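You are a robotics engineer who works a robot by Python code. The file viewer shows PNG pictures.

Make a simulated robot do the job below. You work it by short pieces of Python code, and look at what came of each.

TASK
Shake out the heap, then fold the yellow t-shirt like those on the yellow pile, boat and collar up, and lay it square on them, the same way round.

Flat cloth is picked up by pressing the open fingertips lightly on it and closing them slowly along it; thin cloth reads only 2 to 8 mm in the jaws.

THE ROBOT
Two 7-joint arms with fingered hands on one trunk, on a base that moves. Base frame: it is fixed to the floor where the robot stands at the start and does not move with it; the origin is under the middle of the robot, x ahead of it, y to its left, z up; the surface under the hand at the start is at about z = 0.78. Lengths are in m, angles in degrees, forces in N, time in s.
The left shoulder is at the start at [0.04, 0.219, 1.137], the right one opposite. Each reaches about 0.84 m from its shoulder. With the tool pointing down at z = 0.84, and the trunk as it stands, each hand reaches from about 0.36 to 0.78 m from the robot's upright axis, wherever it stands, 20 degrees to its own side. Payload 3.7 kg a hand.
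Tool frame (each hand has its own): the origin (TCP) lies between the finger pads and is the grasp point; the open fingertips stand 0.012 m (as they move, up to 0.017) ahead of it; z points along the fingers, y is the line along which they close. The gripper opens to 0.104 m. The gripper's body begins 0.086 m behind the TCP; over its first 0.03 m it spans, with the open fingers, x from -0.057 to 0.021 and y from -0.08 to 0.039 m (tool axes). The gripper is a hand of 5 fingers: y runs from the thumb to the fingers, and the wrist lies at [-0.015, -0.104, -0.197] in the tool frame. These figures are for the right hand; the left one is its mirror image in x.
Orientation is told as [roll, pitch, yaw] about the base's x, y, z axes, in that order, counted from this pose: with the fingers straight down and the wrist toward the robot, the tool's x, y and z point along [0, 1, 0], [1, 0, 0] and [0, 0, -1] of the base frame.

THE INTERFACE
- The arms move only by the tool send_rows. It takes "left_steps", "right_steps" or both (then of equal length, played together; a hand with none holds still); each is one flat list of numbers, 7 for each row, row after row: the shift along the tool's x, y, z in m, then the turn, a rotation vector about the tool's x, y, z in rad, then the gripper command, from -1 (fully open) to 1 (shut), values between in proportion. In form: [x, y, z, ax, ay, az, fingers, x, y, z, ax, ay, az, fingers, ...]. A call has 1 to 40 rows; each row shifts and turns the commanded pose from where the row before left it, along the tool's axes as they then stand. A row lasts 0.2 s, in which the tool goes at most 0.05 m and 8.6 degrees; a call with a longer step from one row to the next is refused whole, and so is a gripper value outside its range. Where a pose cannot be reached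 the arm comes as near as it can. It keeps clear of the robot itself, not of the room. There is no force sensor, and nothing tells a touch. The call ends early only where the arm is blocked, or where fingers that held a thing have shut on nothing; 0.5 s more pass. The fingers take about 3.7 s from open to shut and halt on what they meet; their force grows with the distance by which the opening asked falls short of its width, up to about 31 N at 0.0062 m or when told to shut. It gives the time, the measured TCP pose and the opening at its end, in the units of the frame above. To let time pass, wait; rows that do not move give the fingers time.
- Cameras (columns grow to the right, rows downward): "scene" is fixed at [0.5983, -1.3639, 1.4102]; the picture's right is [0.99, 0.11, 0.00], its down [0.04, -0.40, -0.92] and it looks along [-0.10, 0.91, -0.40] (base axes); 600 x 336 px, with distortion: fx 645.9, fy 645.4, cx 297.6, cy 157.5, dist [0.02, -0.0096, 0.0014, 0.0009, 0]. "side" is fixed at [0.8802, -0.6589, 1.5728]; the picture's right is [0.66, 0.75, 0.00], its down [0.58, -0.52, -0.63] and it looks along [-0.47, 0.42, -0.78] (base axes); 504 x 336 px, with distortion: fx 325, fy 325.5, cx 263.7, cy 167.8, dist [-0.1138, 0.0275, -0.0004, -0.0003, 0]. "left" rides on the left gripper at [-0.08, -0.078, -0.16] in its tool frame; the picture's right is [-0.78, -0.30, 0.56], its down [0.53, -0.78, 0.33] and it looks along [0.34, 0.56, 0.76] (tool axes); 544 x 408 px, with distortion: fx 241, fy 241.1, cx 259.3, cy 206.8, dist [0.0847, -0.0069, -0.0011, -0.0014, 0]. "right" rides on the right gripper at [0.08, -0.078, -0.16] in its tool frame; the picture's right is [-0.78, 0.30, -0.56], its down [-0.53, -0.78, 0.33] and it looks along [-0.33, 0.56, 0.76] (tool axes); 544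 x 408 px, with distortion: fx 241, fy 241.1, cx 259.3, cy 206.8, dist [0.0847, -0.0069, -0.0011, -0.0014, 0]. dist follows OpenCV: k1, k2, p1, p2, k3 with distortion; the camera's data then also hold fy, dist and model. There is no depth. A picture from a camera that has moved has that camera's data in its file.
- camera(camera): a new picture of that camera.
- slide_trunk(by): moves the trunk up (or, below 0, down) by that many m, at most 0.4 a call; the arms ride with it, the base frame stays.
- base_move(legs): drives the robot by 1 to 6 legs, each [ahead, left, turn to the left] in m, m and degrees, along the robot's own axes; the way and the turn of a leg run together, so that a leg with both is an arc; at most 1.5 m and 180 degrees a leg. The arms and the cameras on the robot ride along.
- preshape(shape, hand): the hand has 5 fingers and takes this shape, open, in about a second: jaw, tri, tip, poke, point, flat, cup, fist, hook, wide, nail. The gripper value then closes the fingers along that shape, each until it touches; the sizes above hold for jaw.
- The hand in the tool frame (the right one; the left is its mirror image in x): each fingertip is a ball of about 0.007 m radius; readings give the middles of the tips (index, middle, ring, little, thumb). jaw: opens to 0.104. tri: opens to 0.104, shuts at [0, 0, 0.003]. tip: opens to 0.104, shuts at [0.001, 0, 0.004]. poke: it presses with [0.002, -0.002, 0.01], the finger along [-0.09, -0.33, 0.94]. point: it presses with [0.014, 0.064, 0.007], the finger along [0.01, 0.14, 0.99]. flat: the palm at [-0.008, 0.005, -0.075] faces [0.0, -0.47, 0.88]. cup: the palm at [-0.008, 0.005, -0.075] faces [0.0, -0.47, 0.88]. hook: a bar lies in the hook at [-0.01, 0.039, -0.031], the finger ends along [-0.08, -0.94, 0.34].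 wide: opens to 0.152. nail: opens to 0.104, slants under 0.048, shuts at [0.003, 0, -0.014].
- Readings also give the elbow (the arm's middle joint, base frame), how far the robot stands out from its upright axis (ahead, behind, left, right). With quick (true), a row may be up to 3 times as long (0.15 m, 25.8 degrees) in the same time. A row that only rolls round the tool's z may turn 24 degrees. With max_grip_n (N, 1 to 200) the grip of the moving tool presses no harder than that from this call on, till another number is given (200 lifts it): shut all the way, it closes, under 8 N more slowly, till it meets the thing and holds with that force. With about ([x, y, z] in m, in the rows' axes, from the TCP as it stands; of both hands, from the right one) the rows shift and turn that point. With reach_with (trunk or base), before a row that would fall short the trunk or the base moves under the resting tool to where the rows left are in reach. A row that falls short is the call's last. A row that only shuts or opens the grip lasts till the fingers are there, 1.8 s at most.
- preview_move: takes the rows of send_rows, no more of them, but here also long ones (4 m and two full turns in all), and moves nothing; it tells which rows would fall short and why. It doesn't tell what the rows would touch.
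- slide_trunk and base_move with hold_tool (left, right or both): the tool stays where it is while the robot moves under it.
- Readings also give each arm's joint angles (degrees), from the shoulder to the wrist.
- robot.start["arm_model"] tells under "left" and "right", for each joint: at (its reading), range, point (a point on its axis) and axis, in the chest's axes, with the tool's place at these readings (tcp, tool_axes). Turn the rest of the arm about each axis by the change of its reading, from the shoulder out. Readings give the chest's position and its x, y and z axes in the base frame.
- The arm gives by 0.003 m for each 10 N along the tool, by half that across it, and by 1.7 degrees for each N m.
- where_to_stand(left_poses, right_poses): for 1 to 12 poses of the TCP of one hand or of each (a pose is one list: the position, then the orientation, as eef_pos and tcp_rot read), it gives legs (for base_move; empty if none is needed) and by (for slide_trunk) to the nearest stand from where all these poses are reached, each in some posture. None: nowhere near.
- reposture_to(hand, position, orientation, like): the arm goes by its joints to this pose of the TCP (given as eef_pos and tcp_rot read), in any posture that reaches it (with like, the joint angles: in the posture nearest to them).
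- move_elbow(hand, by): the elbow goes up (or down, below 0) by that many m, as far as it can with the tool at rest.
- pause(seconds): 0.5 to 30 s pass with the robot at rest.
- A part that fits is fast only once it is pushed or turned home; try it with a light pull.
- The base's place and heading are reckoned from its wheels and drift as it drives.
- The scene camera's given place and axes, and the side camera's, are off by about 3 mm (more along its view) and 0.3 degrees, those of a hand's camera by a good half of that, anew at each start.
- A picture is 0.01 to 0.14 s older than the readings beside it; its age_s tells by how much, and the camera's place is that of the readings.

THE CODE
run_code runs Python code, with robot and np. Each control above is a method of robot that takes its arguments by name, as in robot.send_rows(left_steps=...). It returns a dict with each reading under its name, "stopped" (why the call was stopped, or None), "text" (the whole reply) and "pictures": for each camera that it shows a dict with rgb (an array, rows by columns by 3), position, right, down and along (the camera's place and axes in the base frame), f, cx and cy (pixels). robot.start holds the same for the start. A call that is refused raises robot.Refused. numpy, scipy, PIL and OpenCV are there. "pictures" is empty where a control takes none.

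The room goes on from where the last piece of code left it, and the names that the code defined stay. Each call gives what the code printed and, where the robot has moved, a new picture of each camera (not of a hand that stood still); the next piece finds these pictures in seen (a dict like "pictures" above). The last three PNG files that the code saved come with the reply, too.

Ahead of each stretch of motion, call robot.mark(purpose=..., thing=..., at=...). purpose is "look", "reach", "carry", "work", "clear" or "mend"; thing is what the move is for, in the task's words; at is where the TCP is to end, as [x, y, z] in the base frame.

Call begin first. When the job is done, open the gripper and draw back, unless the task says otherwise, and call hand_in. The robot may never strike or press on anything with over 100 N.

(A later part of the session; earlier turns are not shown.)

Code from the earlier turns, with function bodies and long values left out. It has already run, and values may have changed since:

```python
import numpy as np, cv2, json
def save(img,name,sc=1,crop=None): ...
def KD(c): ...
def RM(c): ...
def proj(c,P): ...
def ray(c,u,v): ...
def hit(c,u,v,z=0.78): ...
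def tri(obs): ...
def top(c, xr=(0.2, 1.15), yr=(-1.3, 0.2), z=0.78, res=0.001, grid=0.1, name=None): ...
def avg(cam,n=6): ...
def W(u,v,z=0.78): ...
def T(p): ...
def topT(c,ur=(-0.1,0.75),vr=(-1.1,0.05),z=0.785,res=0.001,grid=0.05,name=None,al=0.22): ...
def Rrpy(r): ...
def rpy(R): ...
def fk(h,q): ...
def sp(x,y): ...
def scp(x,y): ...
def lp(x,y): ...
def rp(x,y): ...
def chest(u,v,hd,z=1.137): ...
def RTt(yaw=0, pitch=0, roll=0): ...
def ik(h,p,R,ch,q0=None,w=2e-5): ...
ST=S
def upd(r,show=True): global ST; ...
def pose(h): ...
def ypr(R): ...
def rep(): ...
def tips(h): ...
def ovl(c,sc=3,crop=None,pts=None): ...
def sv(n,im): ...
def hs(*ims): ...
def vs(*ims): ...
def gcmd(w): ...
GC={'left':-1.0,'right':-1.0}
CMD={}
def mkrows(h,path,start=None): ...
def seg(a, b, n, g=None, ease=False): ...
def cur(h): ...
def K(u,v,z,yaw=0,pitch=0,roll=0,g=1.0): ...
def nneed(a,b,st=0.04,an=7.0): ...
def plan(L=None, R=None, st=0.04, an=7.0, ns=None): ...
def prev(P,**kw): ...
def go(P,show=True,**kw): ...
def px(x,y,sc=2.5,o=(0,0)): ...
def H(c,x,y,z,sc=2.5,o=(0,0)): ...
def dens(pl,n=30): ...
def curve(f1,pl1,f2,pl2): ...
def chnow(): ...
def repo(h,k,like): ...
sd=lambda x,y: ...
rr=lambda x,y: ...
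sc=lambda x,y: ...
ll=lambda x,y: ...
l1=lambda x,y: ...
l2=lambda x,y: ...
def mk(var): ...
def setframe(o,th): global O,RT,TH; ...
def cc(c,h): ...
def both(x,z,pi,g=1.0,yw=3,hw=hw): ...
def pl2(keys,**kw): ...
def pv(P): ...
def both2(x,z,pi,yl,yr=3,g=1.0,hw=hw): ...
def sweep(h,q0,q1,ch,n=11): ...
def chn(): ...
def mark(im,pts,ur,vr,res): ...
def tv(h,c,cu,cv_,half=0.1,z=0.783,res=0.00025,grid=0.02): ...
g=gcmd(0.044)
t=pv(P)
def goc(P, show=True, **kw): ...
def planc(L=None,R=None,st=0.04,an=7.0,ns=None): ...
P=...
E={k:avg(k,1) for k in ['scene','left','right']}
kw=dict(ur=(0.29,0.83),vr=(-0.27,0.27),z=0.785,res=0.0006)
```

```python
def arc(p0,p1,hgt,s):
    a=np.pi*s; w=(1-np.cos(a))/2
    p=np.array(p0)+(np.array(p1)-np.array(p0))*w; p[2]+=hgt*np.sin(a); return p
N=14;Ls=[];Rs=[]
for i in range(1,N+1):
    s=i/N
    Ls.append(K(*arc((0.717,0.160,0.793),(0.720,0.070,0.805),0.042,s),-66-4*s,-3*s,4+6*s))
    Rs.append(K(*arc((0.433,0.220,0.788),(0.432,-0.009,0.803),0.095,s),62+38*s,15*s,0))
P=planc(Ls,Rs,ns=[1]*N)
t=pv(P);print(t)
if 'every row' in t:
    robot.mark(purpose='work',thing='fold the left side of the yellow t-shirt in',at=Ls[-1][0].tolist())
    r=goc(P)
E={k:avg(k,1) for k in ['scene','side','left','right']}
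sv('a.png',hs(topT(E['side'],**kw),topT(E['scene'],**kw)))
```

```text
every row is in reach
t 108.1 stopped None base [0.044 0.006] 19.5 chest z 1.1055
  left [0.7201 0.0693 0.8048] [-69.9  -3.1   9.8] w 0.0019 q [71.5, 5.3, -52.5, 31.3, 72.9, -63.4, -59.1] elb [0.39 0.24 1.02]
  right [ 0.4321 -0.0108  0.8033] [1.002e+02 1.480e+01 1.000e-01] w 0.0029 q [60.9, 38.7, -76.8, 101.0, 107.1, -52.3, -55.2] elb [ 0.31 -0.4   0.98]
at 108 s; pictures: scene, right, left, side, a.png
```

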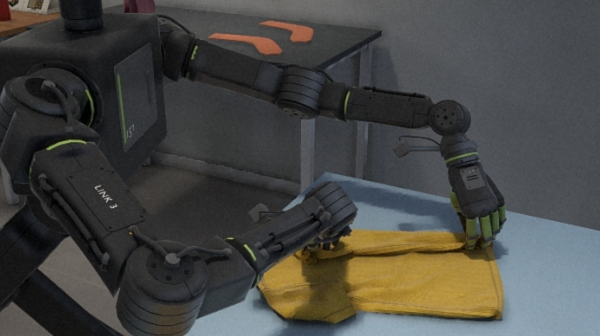

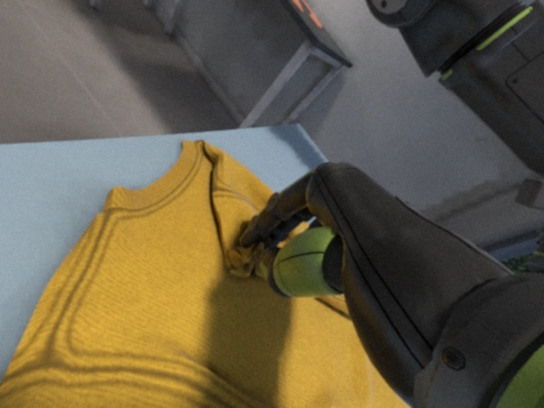

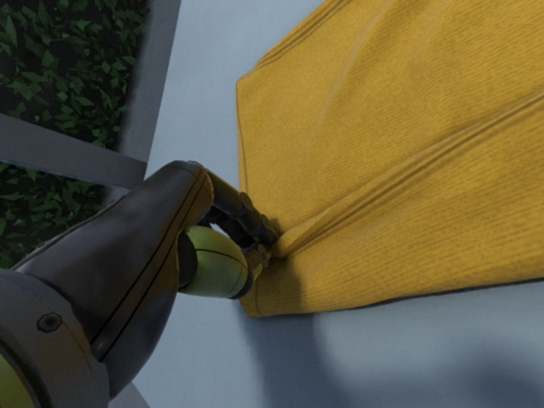

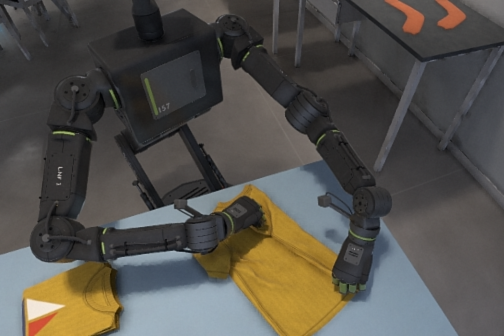

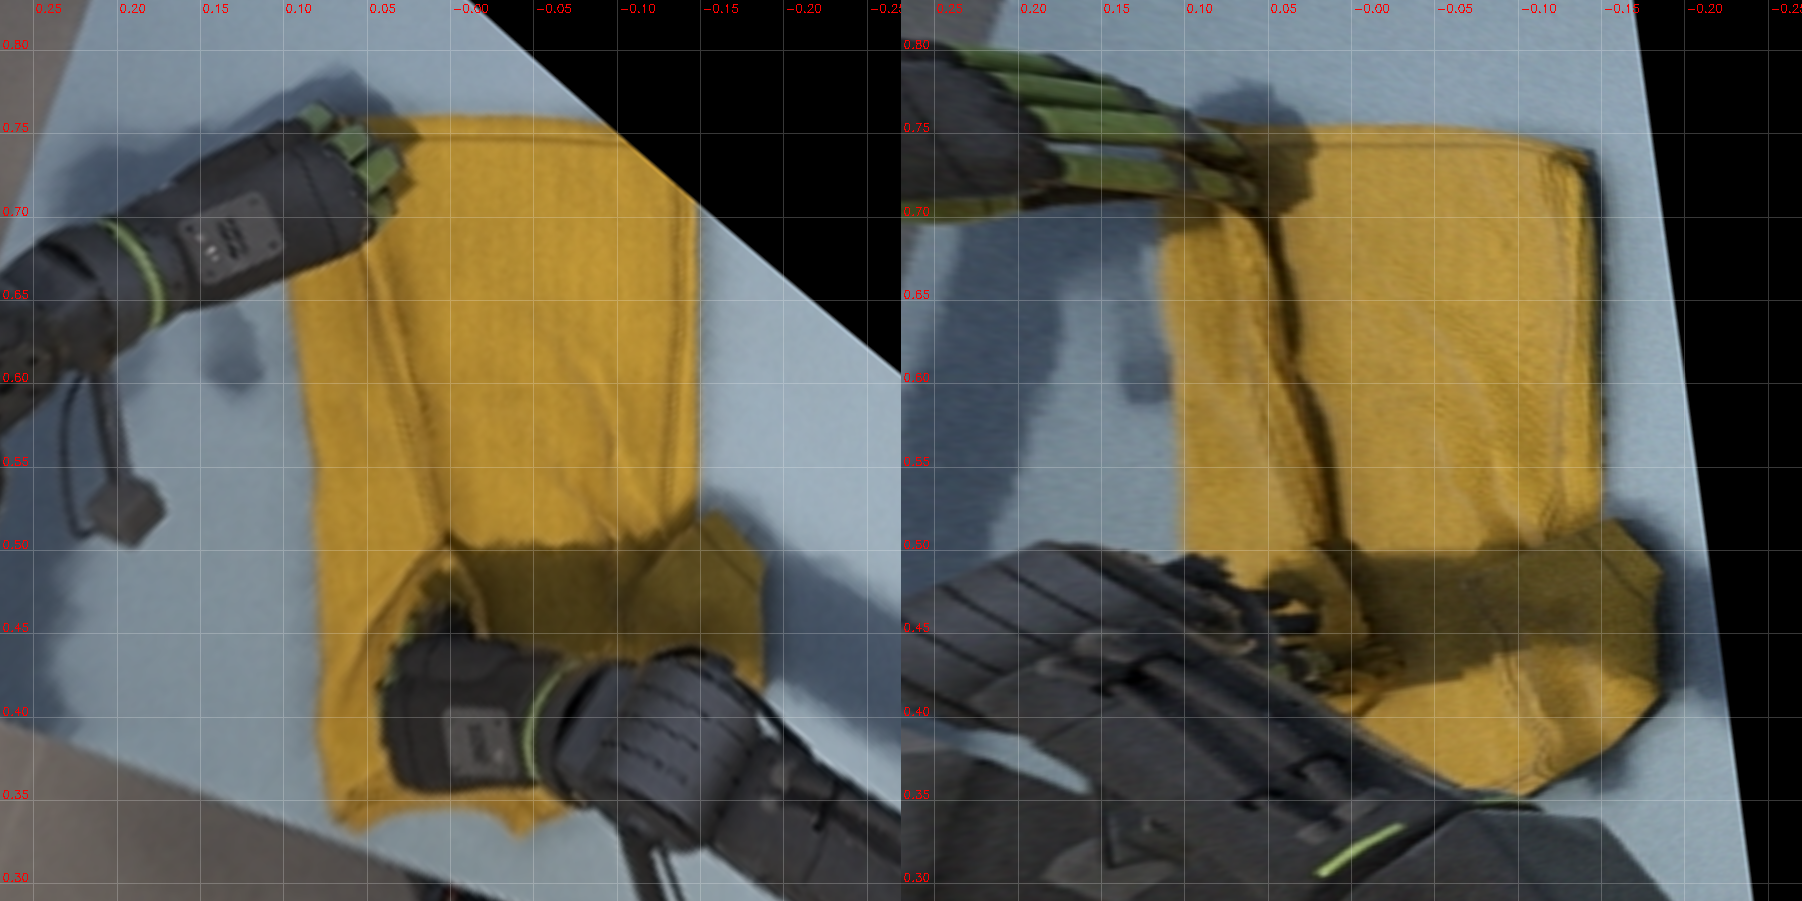

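```python
sv('a.png',hs(ovl(E['right'],4,(90,110,330,340)),ovl(E['left'],3,(200,60,520,360))))
sv('b.png',hs(tv('right',E['right'],0.42,0.03,0.12,0.79,0.0003),tv('left',E['left'],0.66,0.06,0.12,0.788,0.0003)))
```

```text
at 108 s; pictures: a.png, b.png
```

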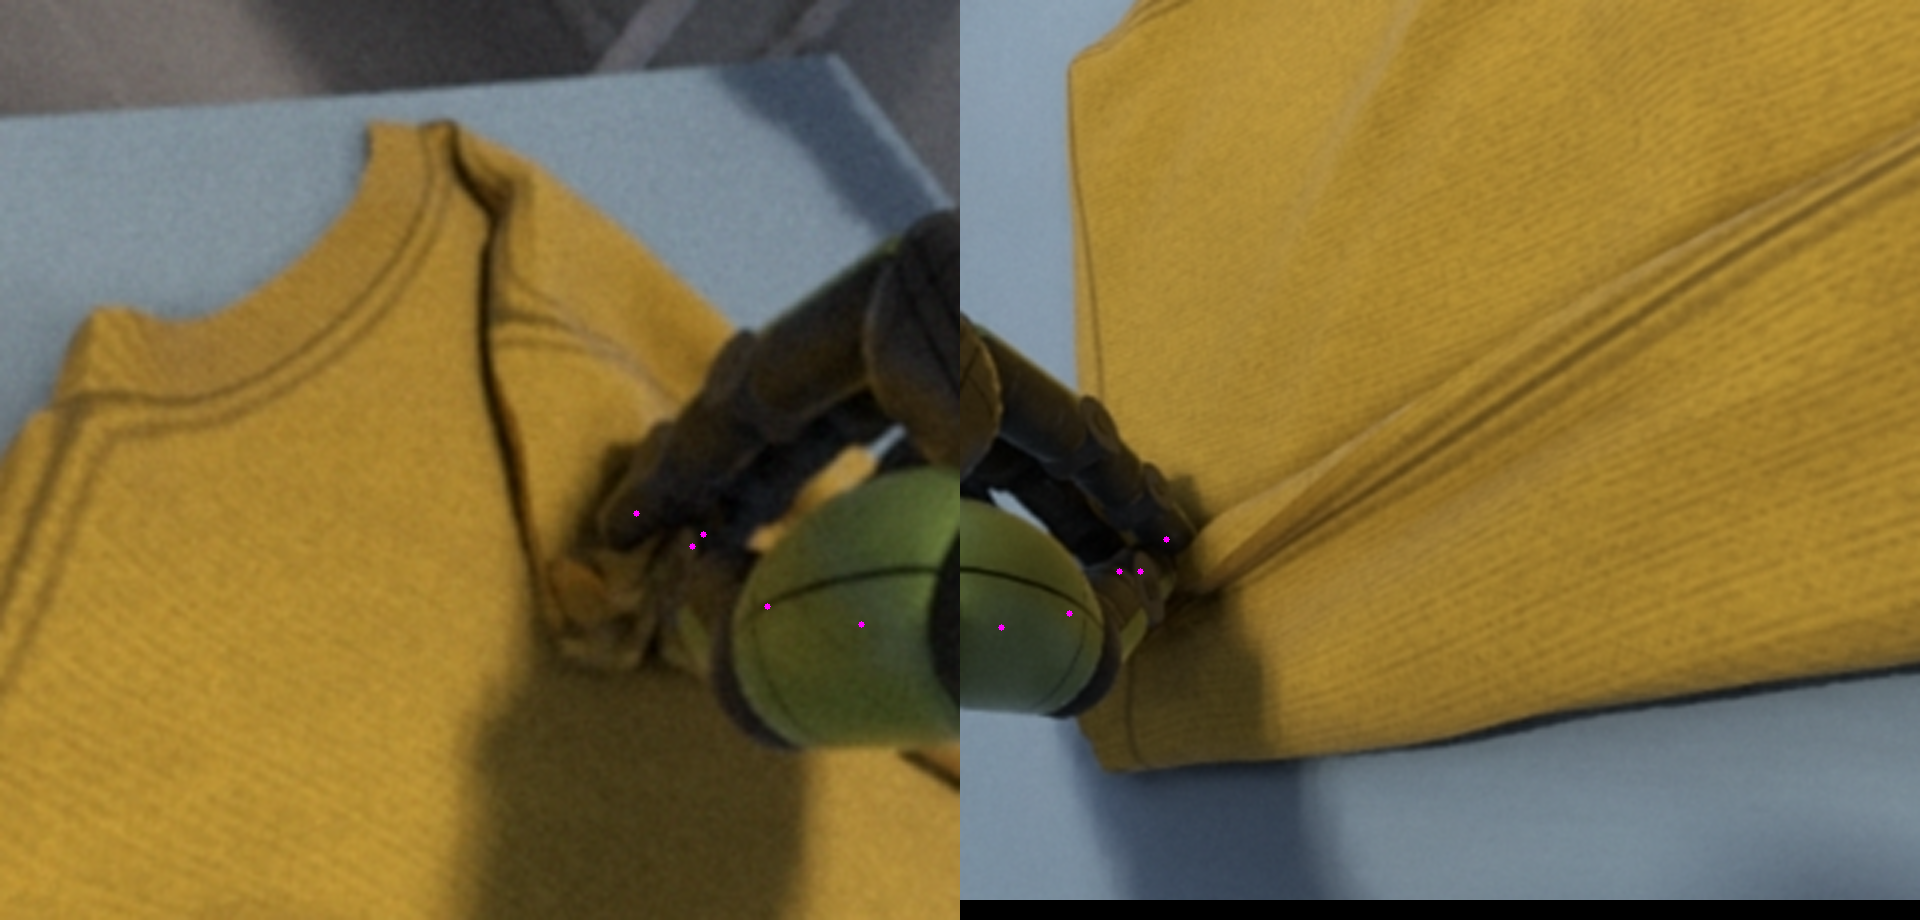

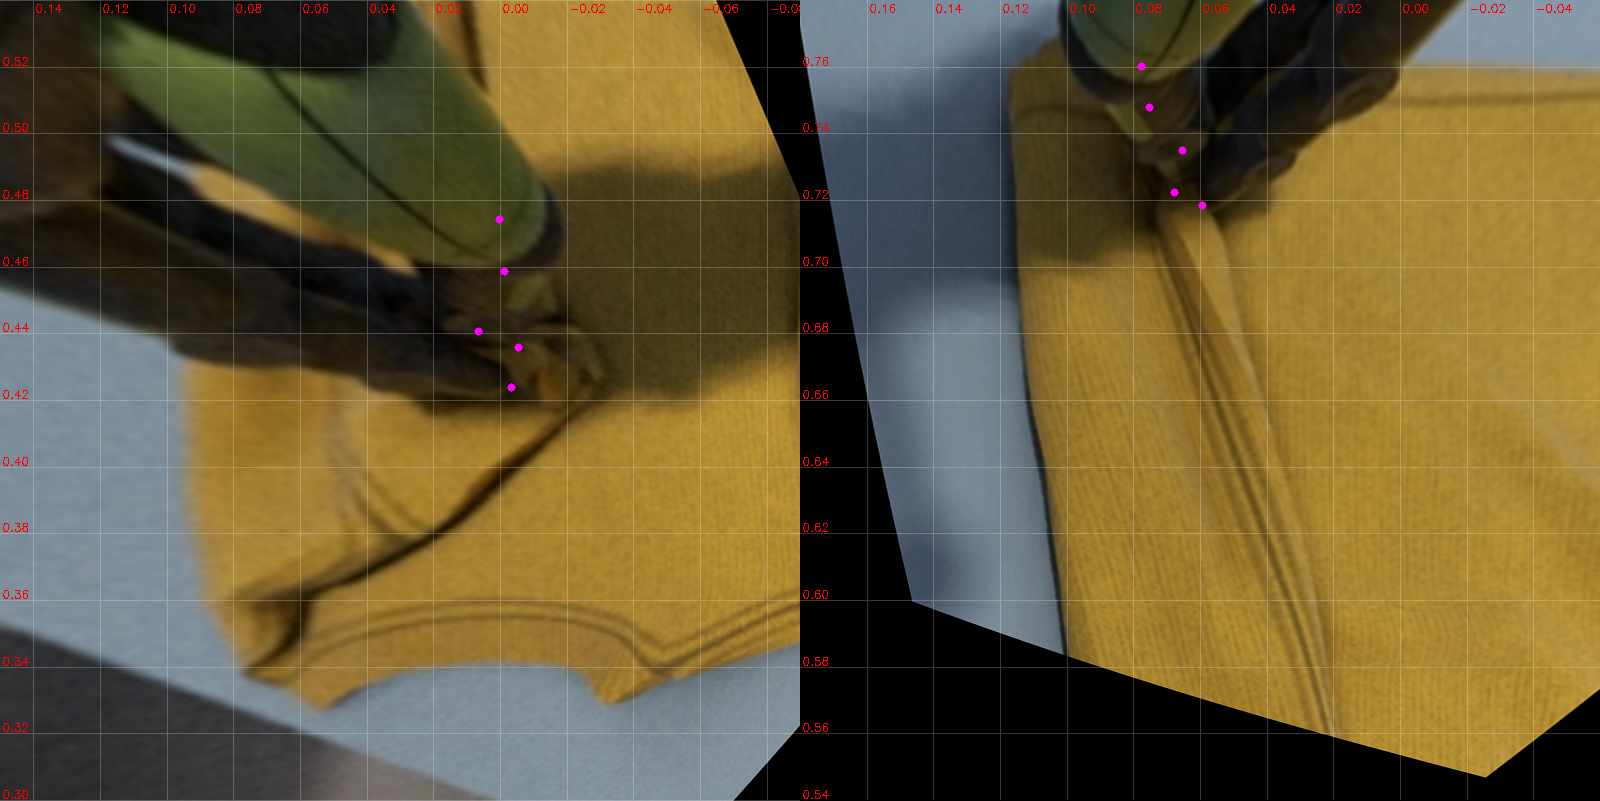

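```python
Ls=[K(0.720,0.069,0.812,-70,-3,10),K(0.721,0.064,0.812,-70,-4,10),K(0.721,0.060,0.804,-70,-5,10)]
Rs=[K(0.432,0.015,0.84,98,15,0),K(0.432,0.045,0.845,98,15,0),K(0.432,0.018,0.803,100,15,0)]
P=planc(Ls,Rs,ns=[2,2,3])
r=goc(P)
E={k:avg(k,1) for k in ['scene','side','left','right']}
sv('a.png',hs(topT(E['side'],**kw),topT(E['scene'],**kw)))
sv('b.png',hs(tv('right',E['right'],0.42,0.03,0.12,0.79,0.0003),tv('left',E['left'],0.66,0.06,0.12,0.788,0.0003)))
```

```text
t 109.9 stopped None base [0.044 0.006] 19.5 chest z 1.1056
  left [0.7212 0.0589 0.8039] [-70.   -5.2   9.9] w 0.0019 q [73.3, 1.8, -53.2, 26.1, 71.8, -63.4, -59.8] elb [0.39 0.22 1.03]
  right [0.432  0.0163 0.8035] [99.8 15.2 -0.2] w 0.0029 q [61.3, 35.0, -77.8, 100.3, 104.3, -50.3, -51.6] elb [ 0.32 -0.38  0.98]
at 110 s; pictures: scene, right, left, side, a.png, b.png
```

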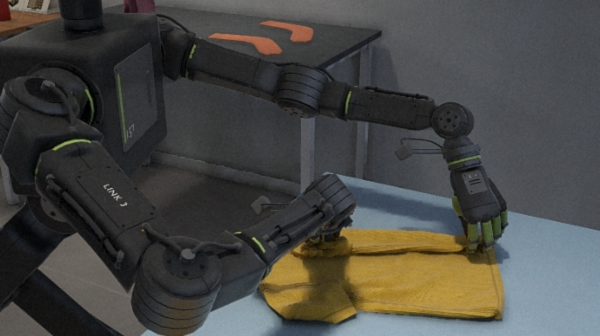

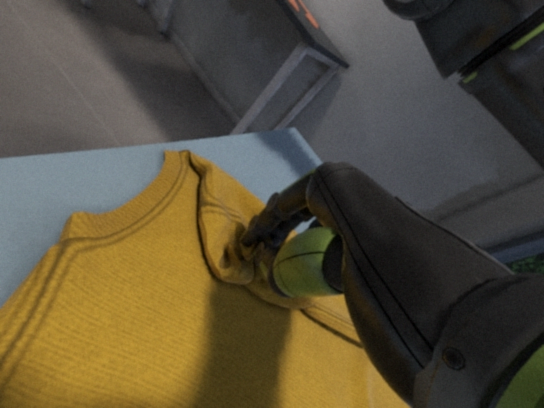

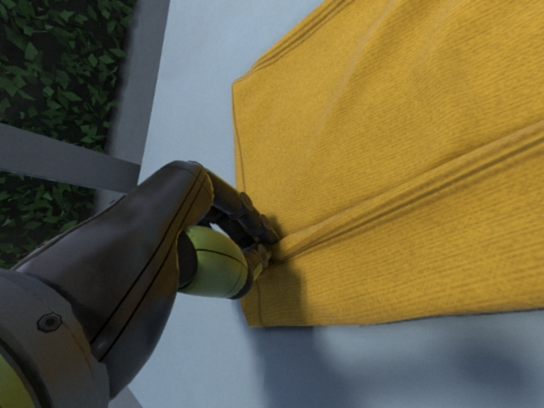

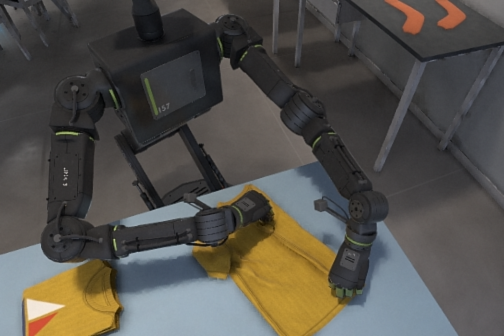

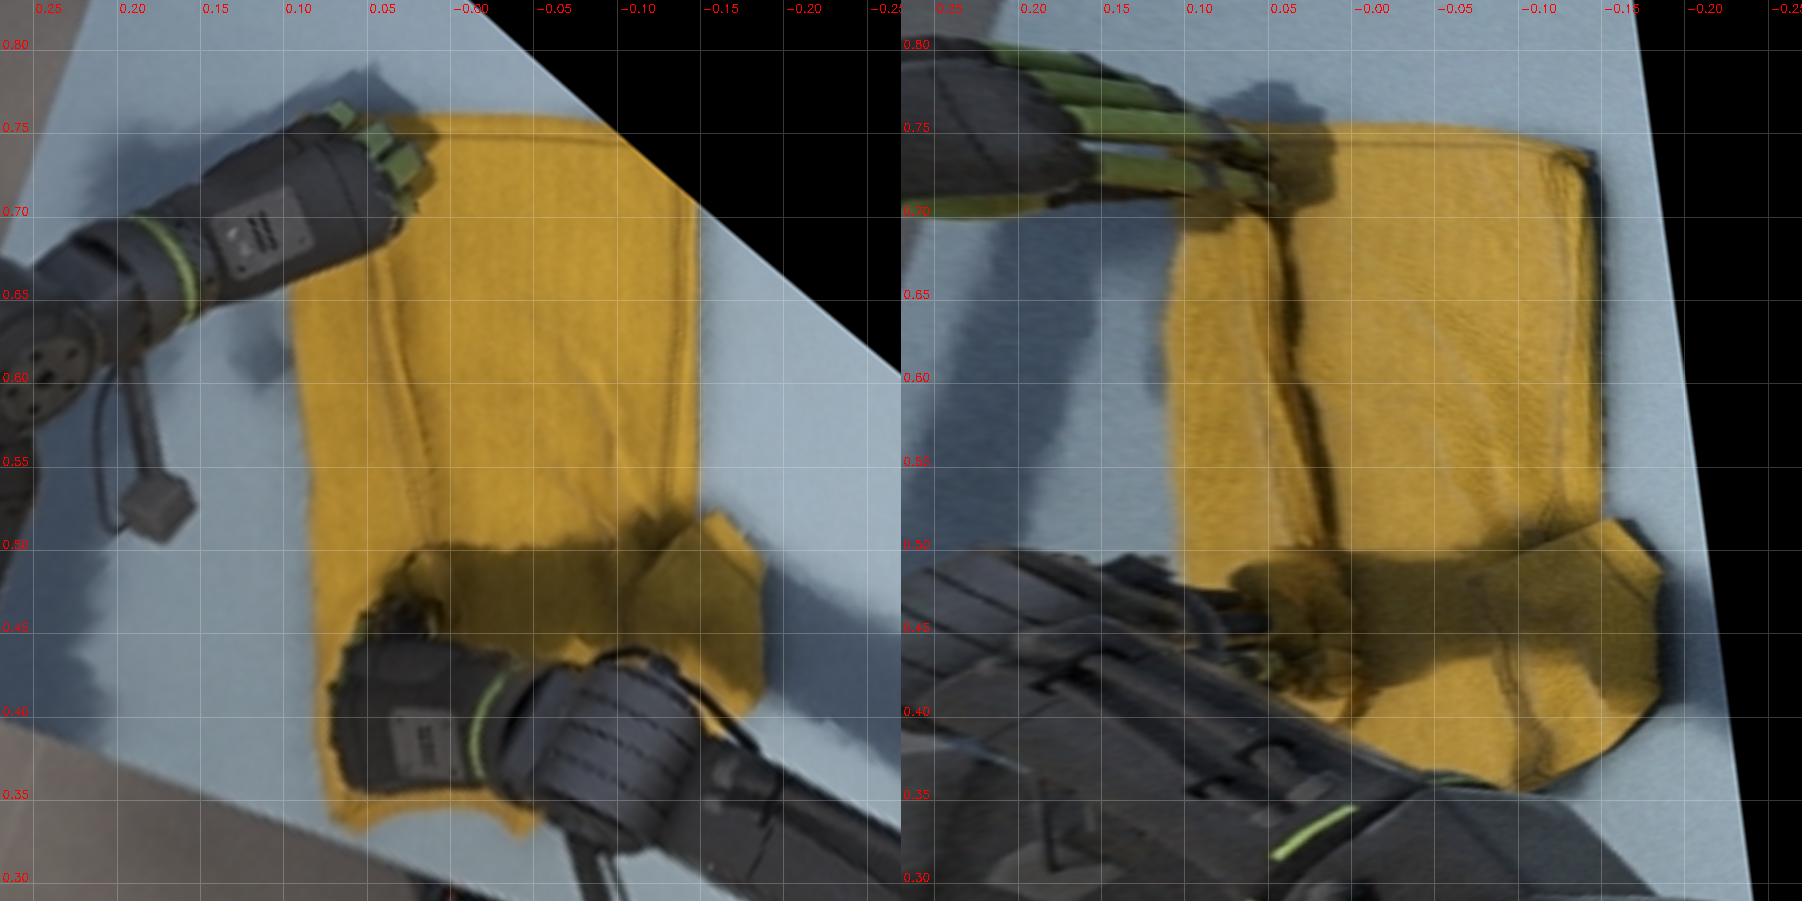

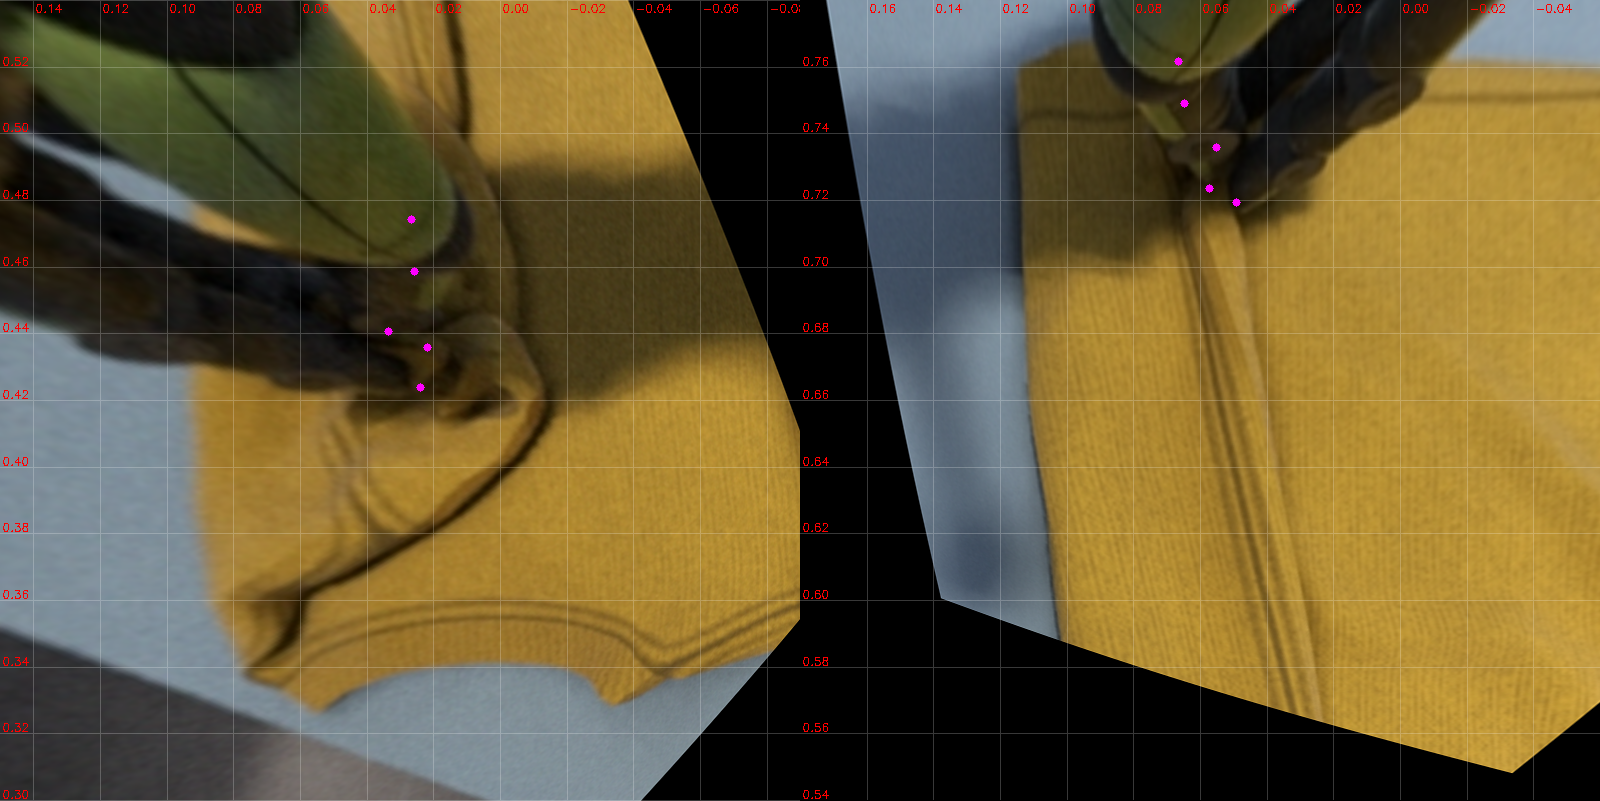

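```python
robot.mark(purpose='mend',thing='left sleeve fold of the yellow t-shirt, 1.5 cm too far in',at=W(0.432,0.024,0.803).tolist())
Rs=[K(0.432,0.025,0.85,98,12,0),K(0.432,0.085,0.888,88,8,0),K(0.432,0.15,0.875,76,4,0)]
r=goc(planc(None,Rs,ns=[2,3,3]))
E={k:avg(k,1) for k in ['scene','side','left','right']}
sv('a.png',hs(topT(E['side'],**kw),topT(E['scene'],**kw)))
sv('b.png',hs(ovl(E['right'],2.2),ovl(E['scene'],3.5,(220,120,420,336))))
```

```text
t 112.7 stopped None base [0.044 0.006] 19.5 chest z 1.1056
  left [0.7209 0.0598 0.8035] [-70.   -5.1   9.8] w 0.0019 q [73.2, 2.0, -53.2, 26.6, 71.7, -63.4, -59.5] elb [0.39 0.22 1.03]
  right [0.4304 0.1474 0.8742] [76.1  4.1  0.1] w 0.0029 q [80.7, 12.1, -87.5, 102.0, 70.1, -52.5, 16.7] elb [ 0.39 -0.26  1.06]
at 113 s; pictures: scene, right, side, a.png, b.png
```

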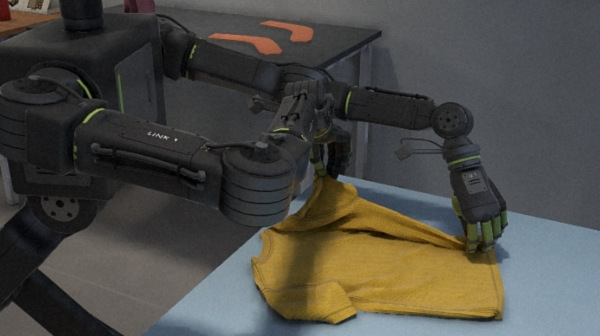

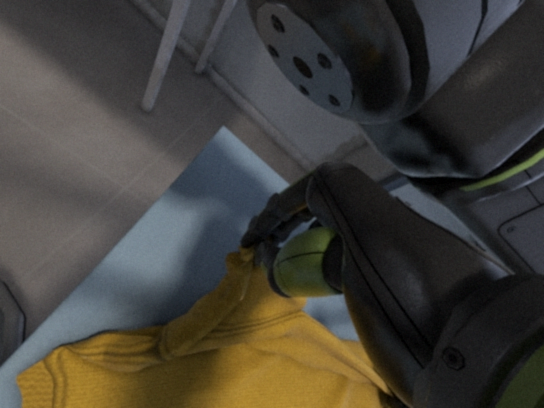

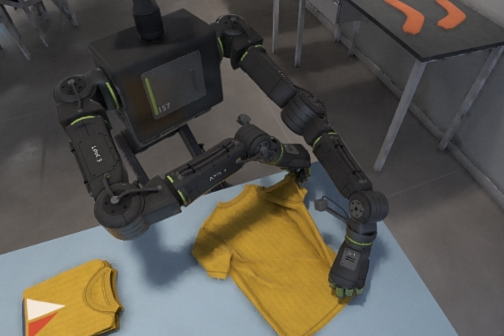

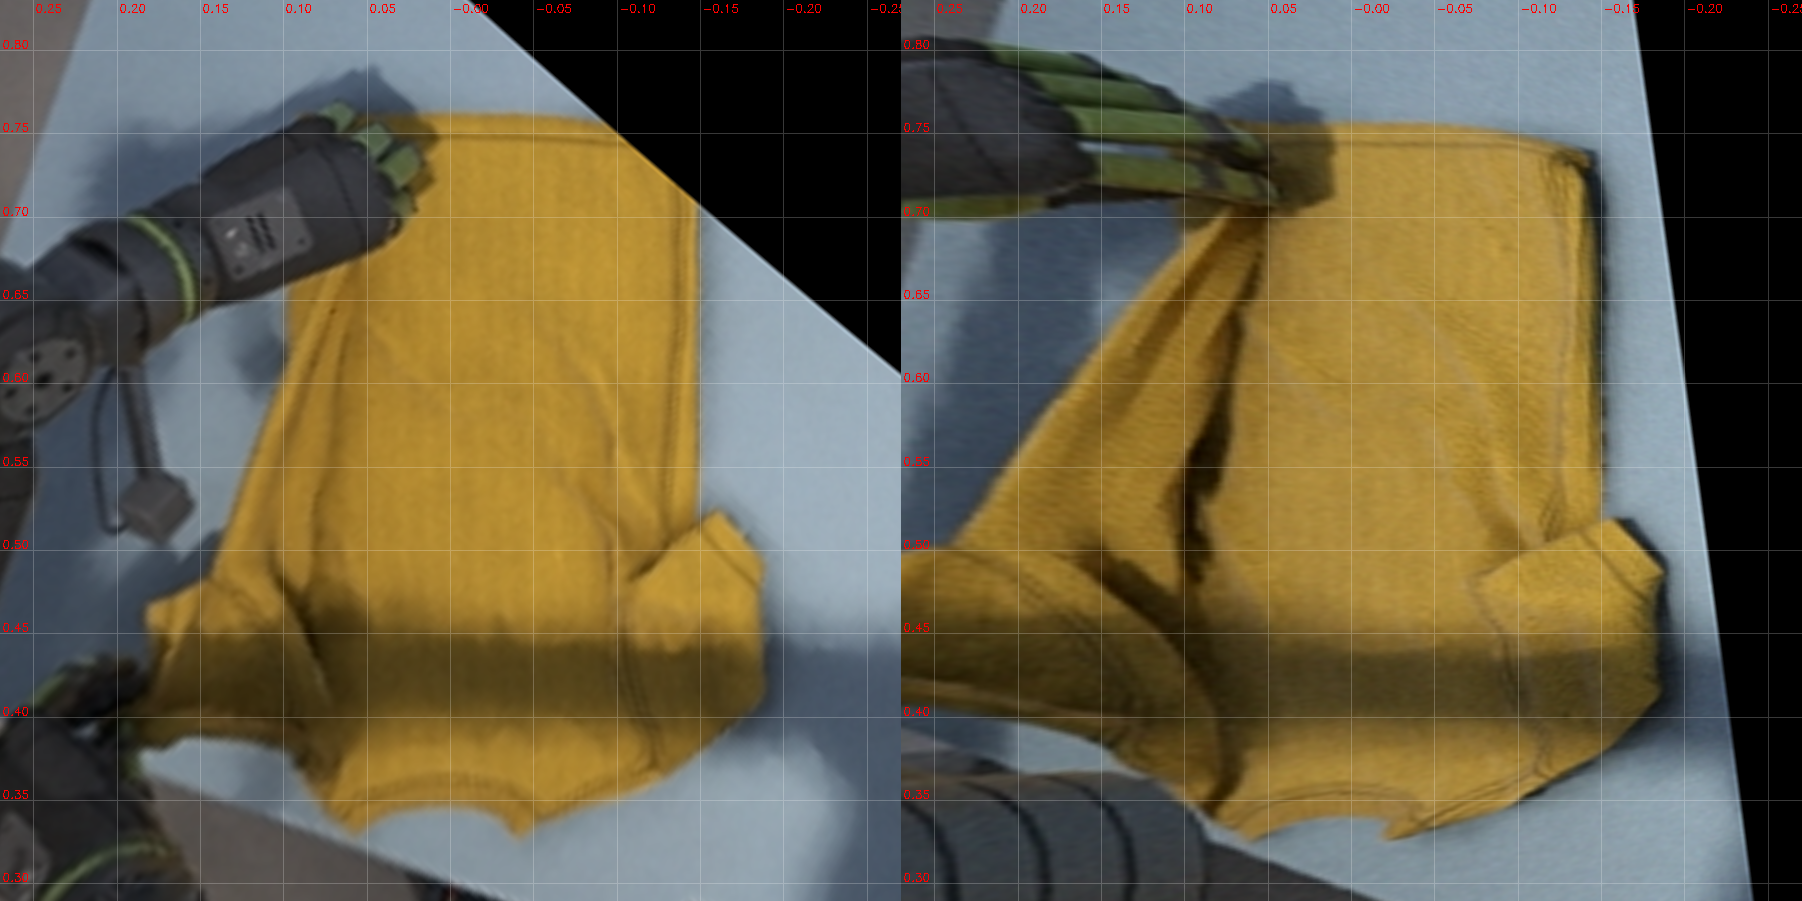

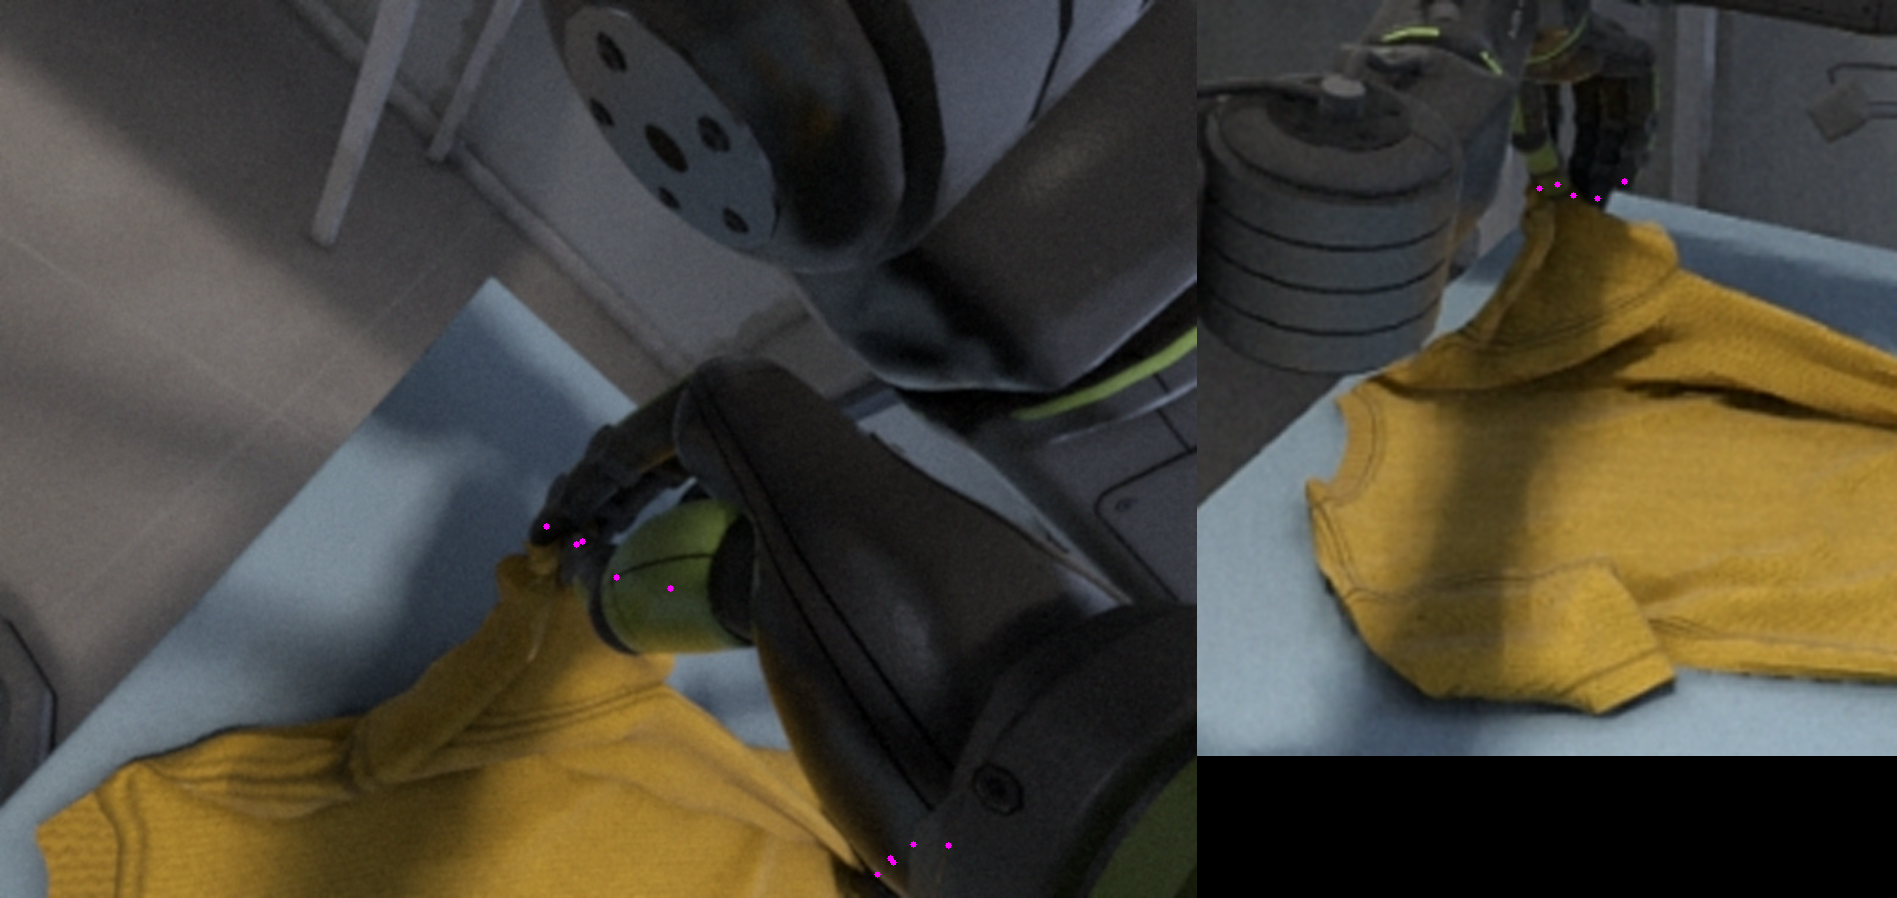

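```python
Rs=[K(0.432,0.19,0.85,68,2,0),K(0.432,0.217,0.815,62,0,0)]
P=planc(None,Rs,ns=[2,2]);t=pv(P);print(t)
if 'every row' in t: r=goc(P)
E={k:avg(k,1) for k in ['scene','side','left','right']}
sv('a.png',hs(topT(E['side'],**kw),topT(E['scene'],**kw)))
sv('b.png',hs(ovl(E['right'],2.2),ovl(E['scene'],3.5,(220,120,420,336))))
```

```text
right hand would fall short: row 3, 4 (row 3: the arm would meet the other arm; short by 0.011 m and 2.0 degrees; the last pose is in reach with the trunk moved by 0.05 m; with reach_with the robot lo
at 113 s; pictures: scene, side, a.png, b.png
```

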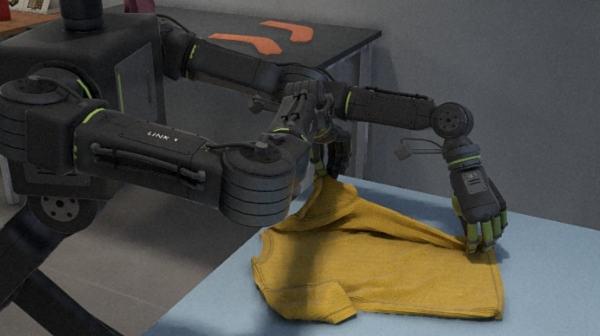

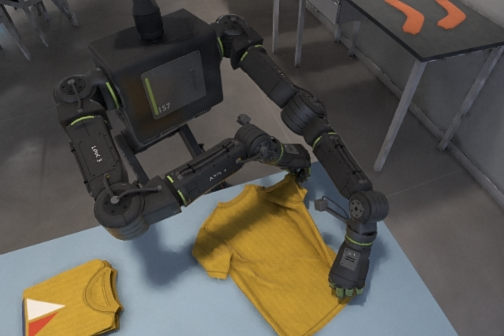

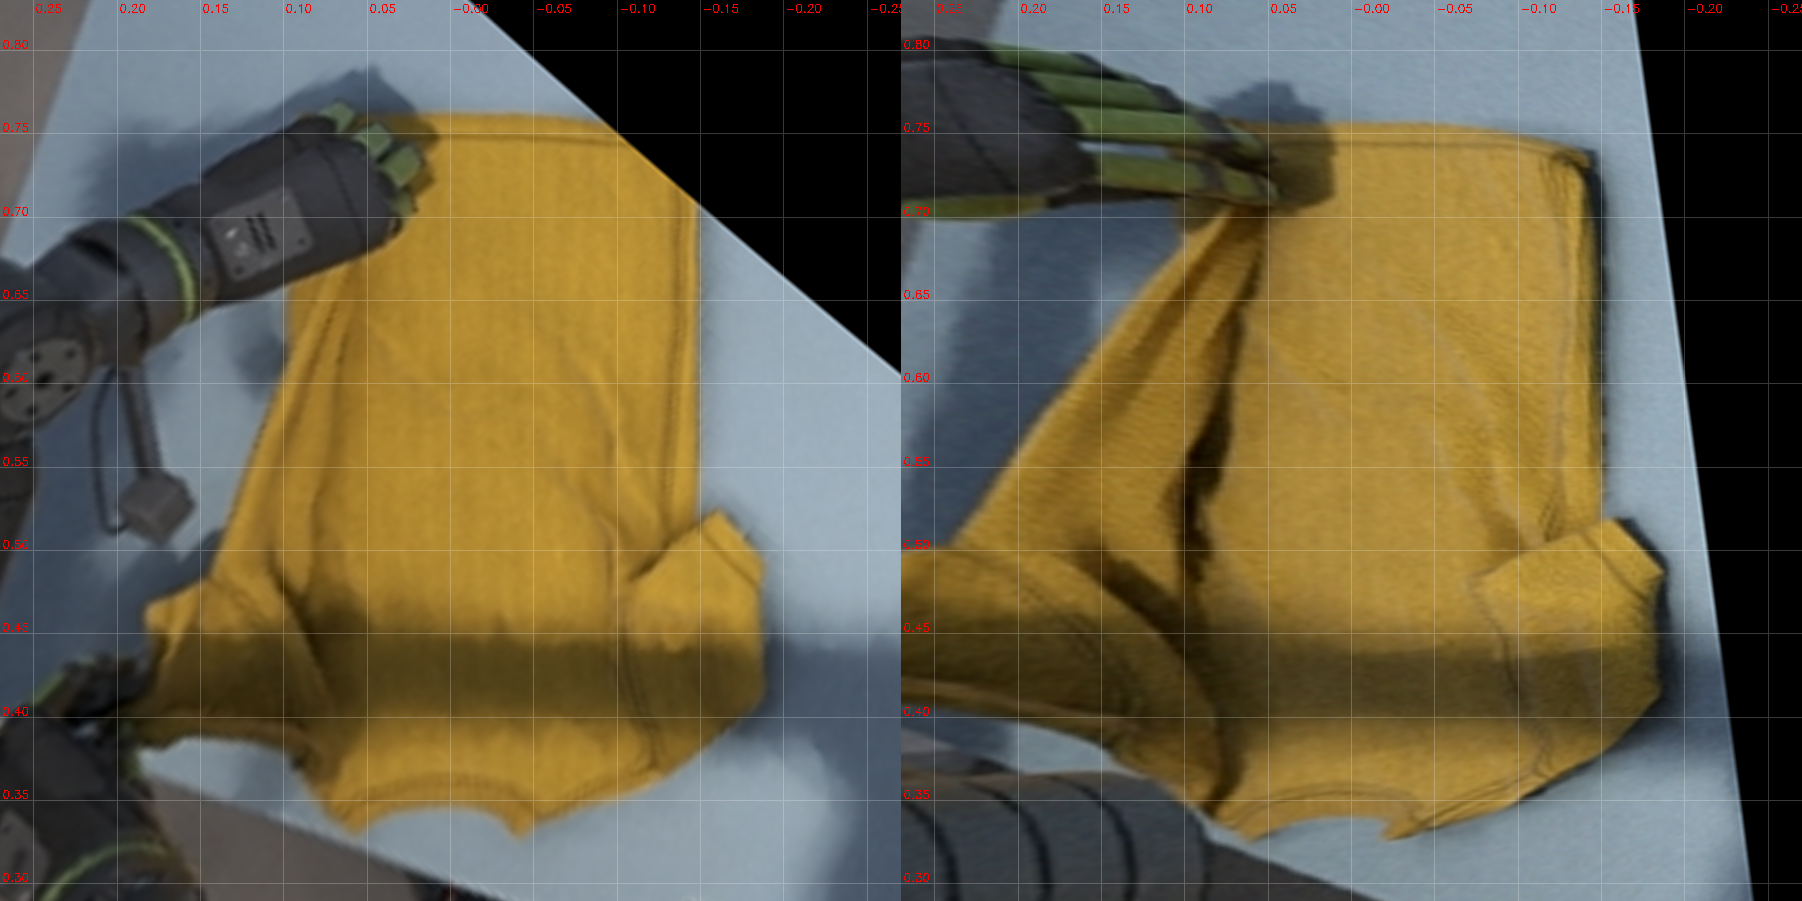

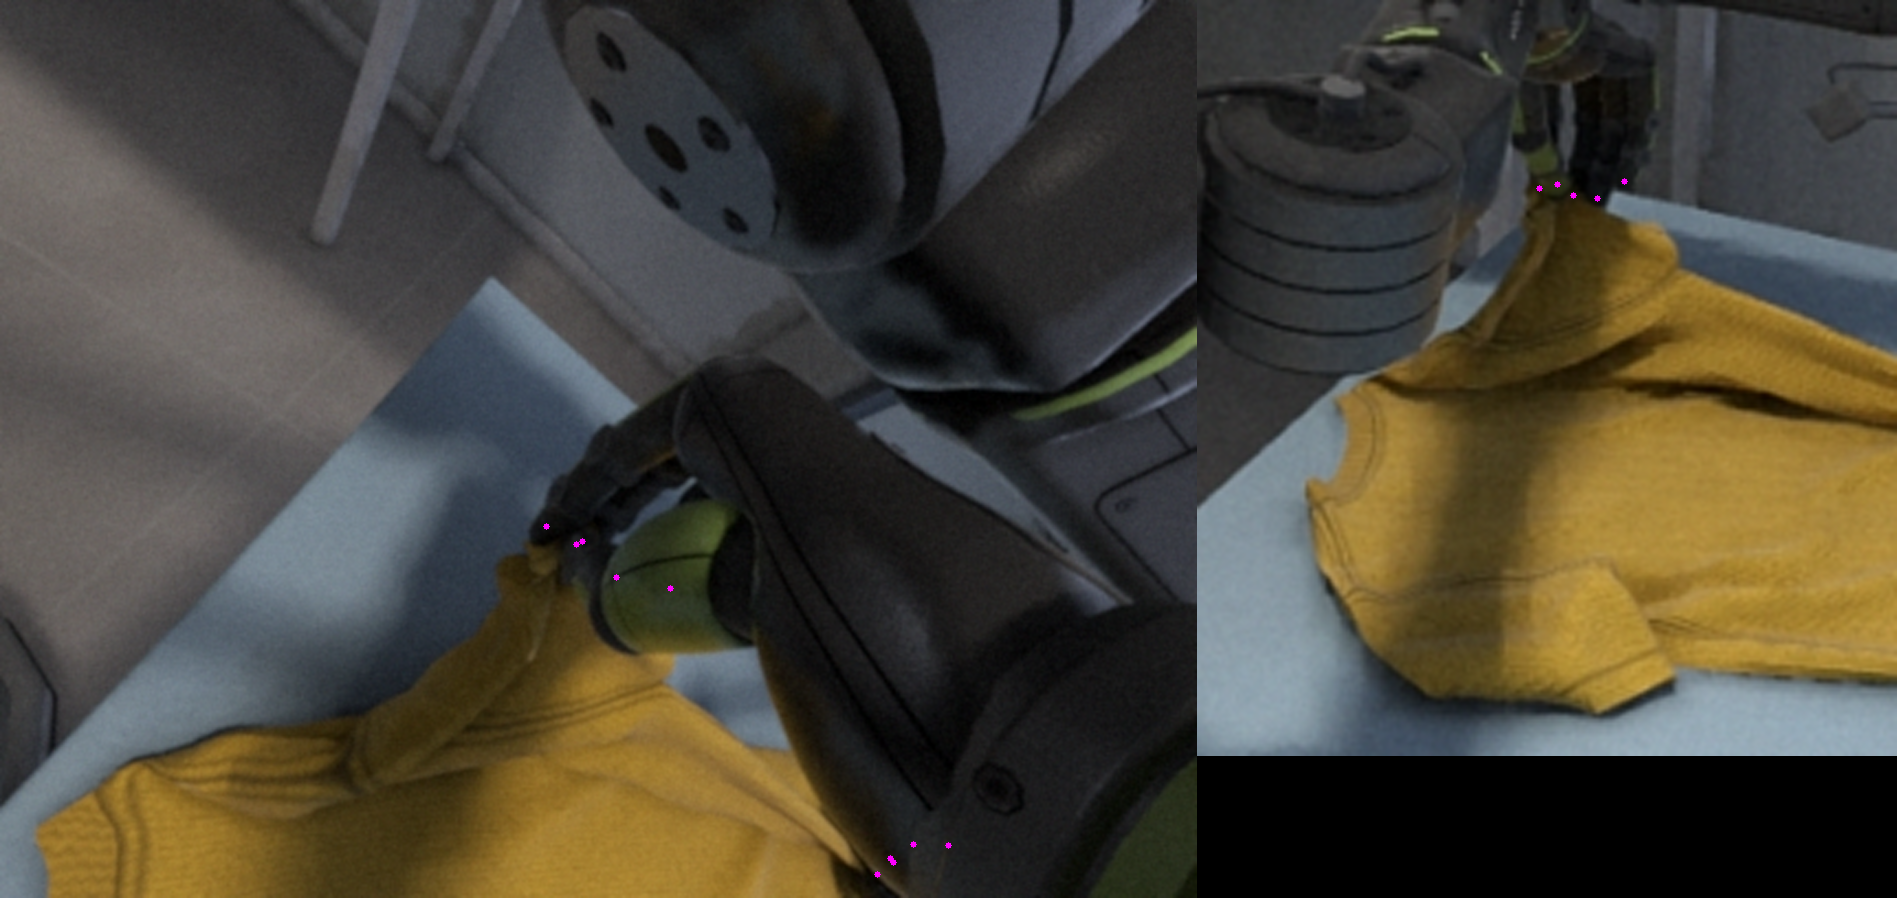

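```python
Rs=[K(0.428,0.185,0.85,72,14,0),K(0.425,0.215,0.815,68,22,0)]
P=planc(None,Rs,ns=[2,2]);t=pv(P);print(t)
if 'every row' in t: r=goc(P)
E={k:avg(k,1) for k in ['scene','side','left','right']}
sv('a.png',hs(topT(E['side'],**kw),topT(E['scene'],**kw)))
sv('b.png',hs(ovl(E['right'],2.2),ovl(E['scene'],3.5,(220,120,420,336))))
```

```text
every row is in reach
t 114.2 stopped None base [0.044 0.006] 19.5 chest z 1.1056
  left [0.7208 0.0605 0.8032] [-70.   -5.2   9.8] w 0.0019 q [73.2, 2.1, -53.3, 26.6, 71.7, -63.4, -59.5] elb [0.39 0.22 1.03]
  right [0.4245 0.2128 0.8147] [68.1 21.9  0.1] w 0.0026 q [60.7, 8.6, -87.1, 100.8, 31.2, -40.5, 35.4] elb [ 0.36 -0.24  0.95]
at 114 s; pictures: scene, right, side, a.png, b.png
```

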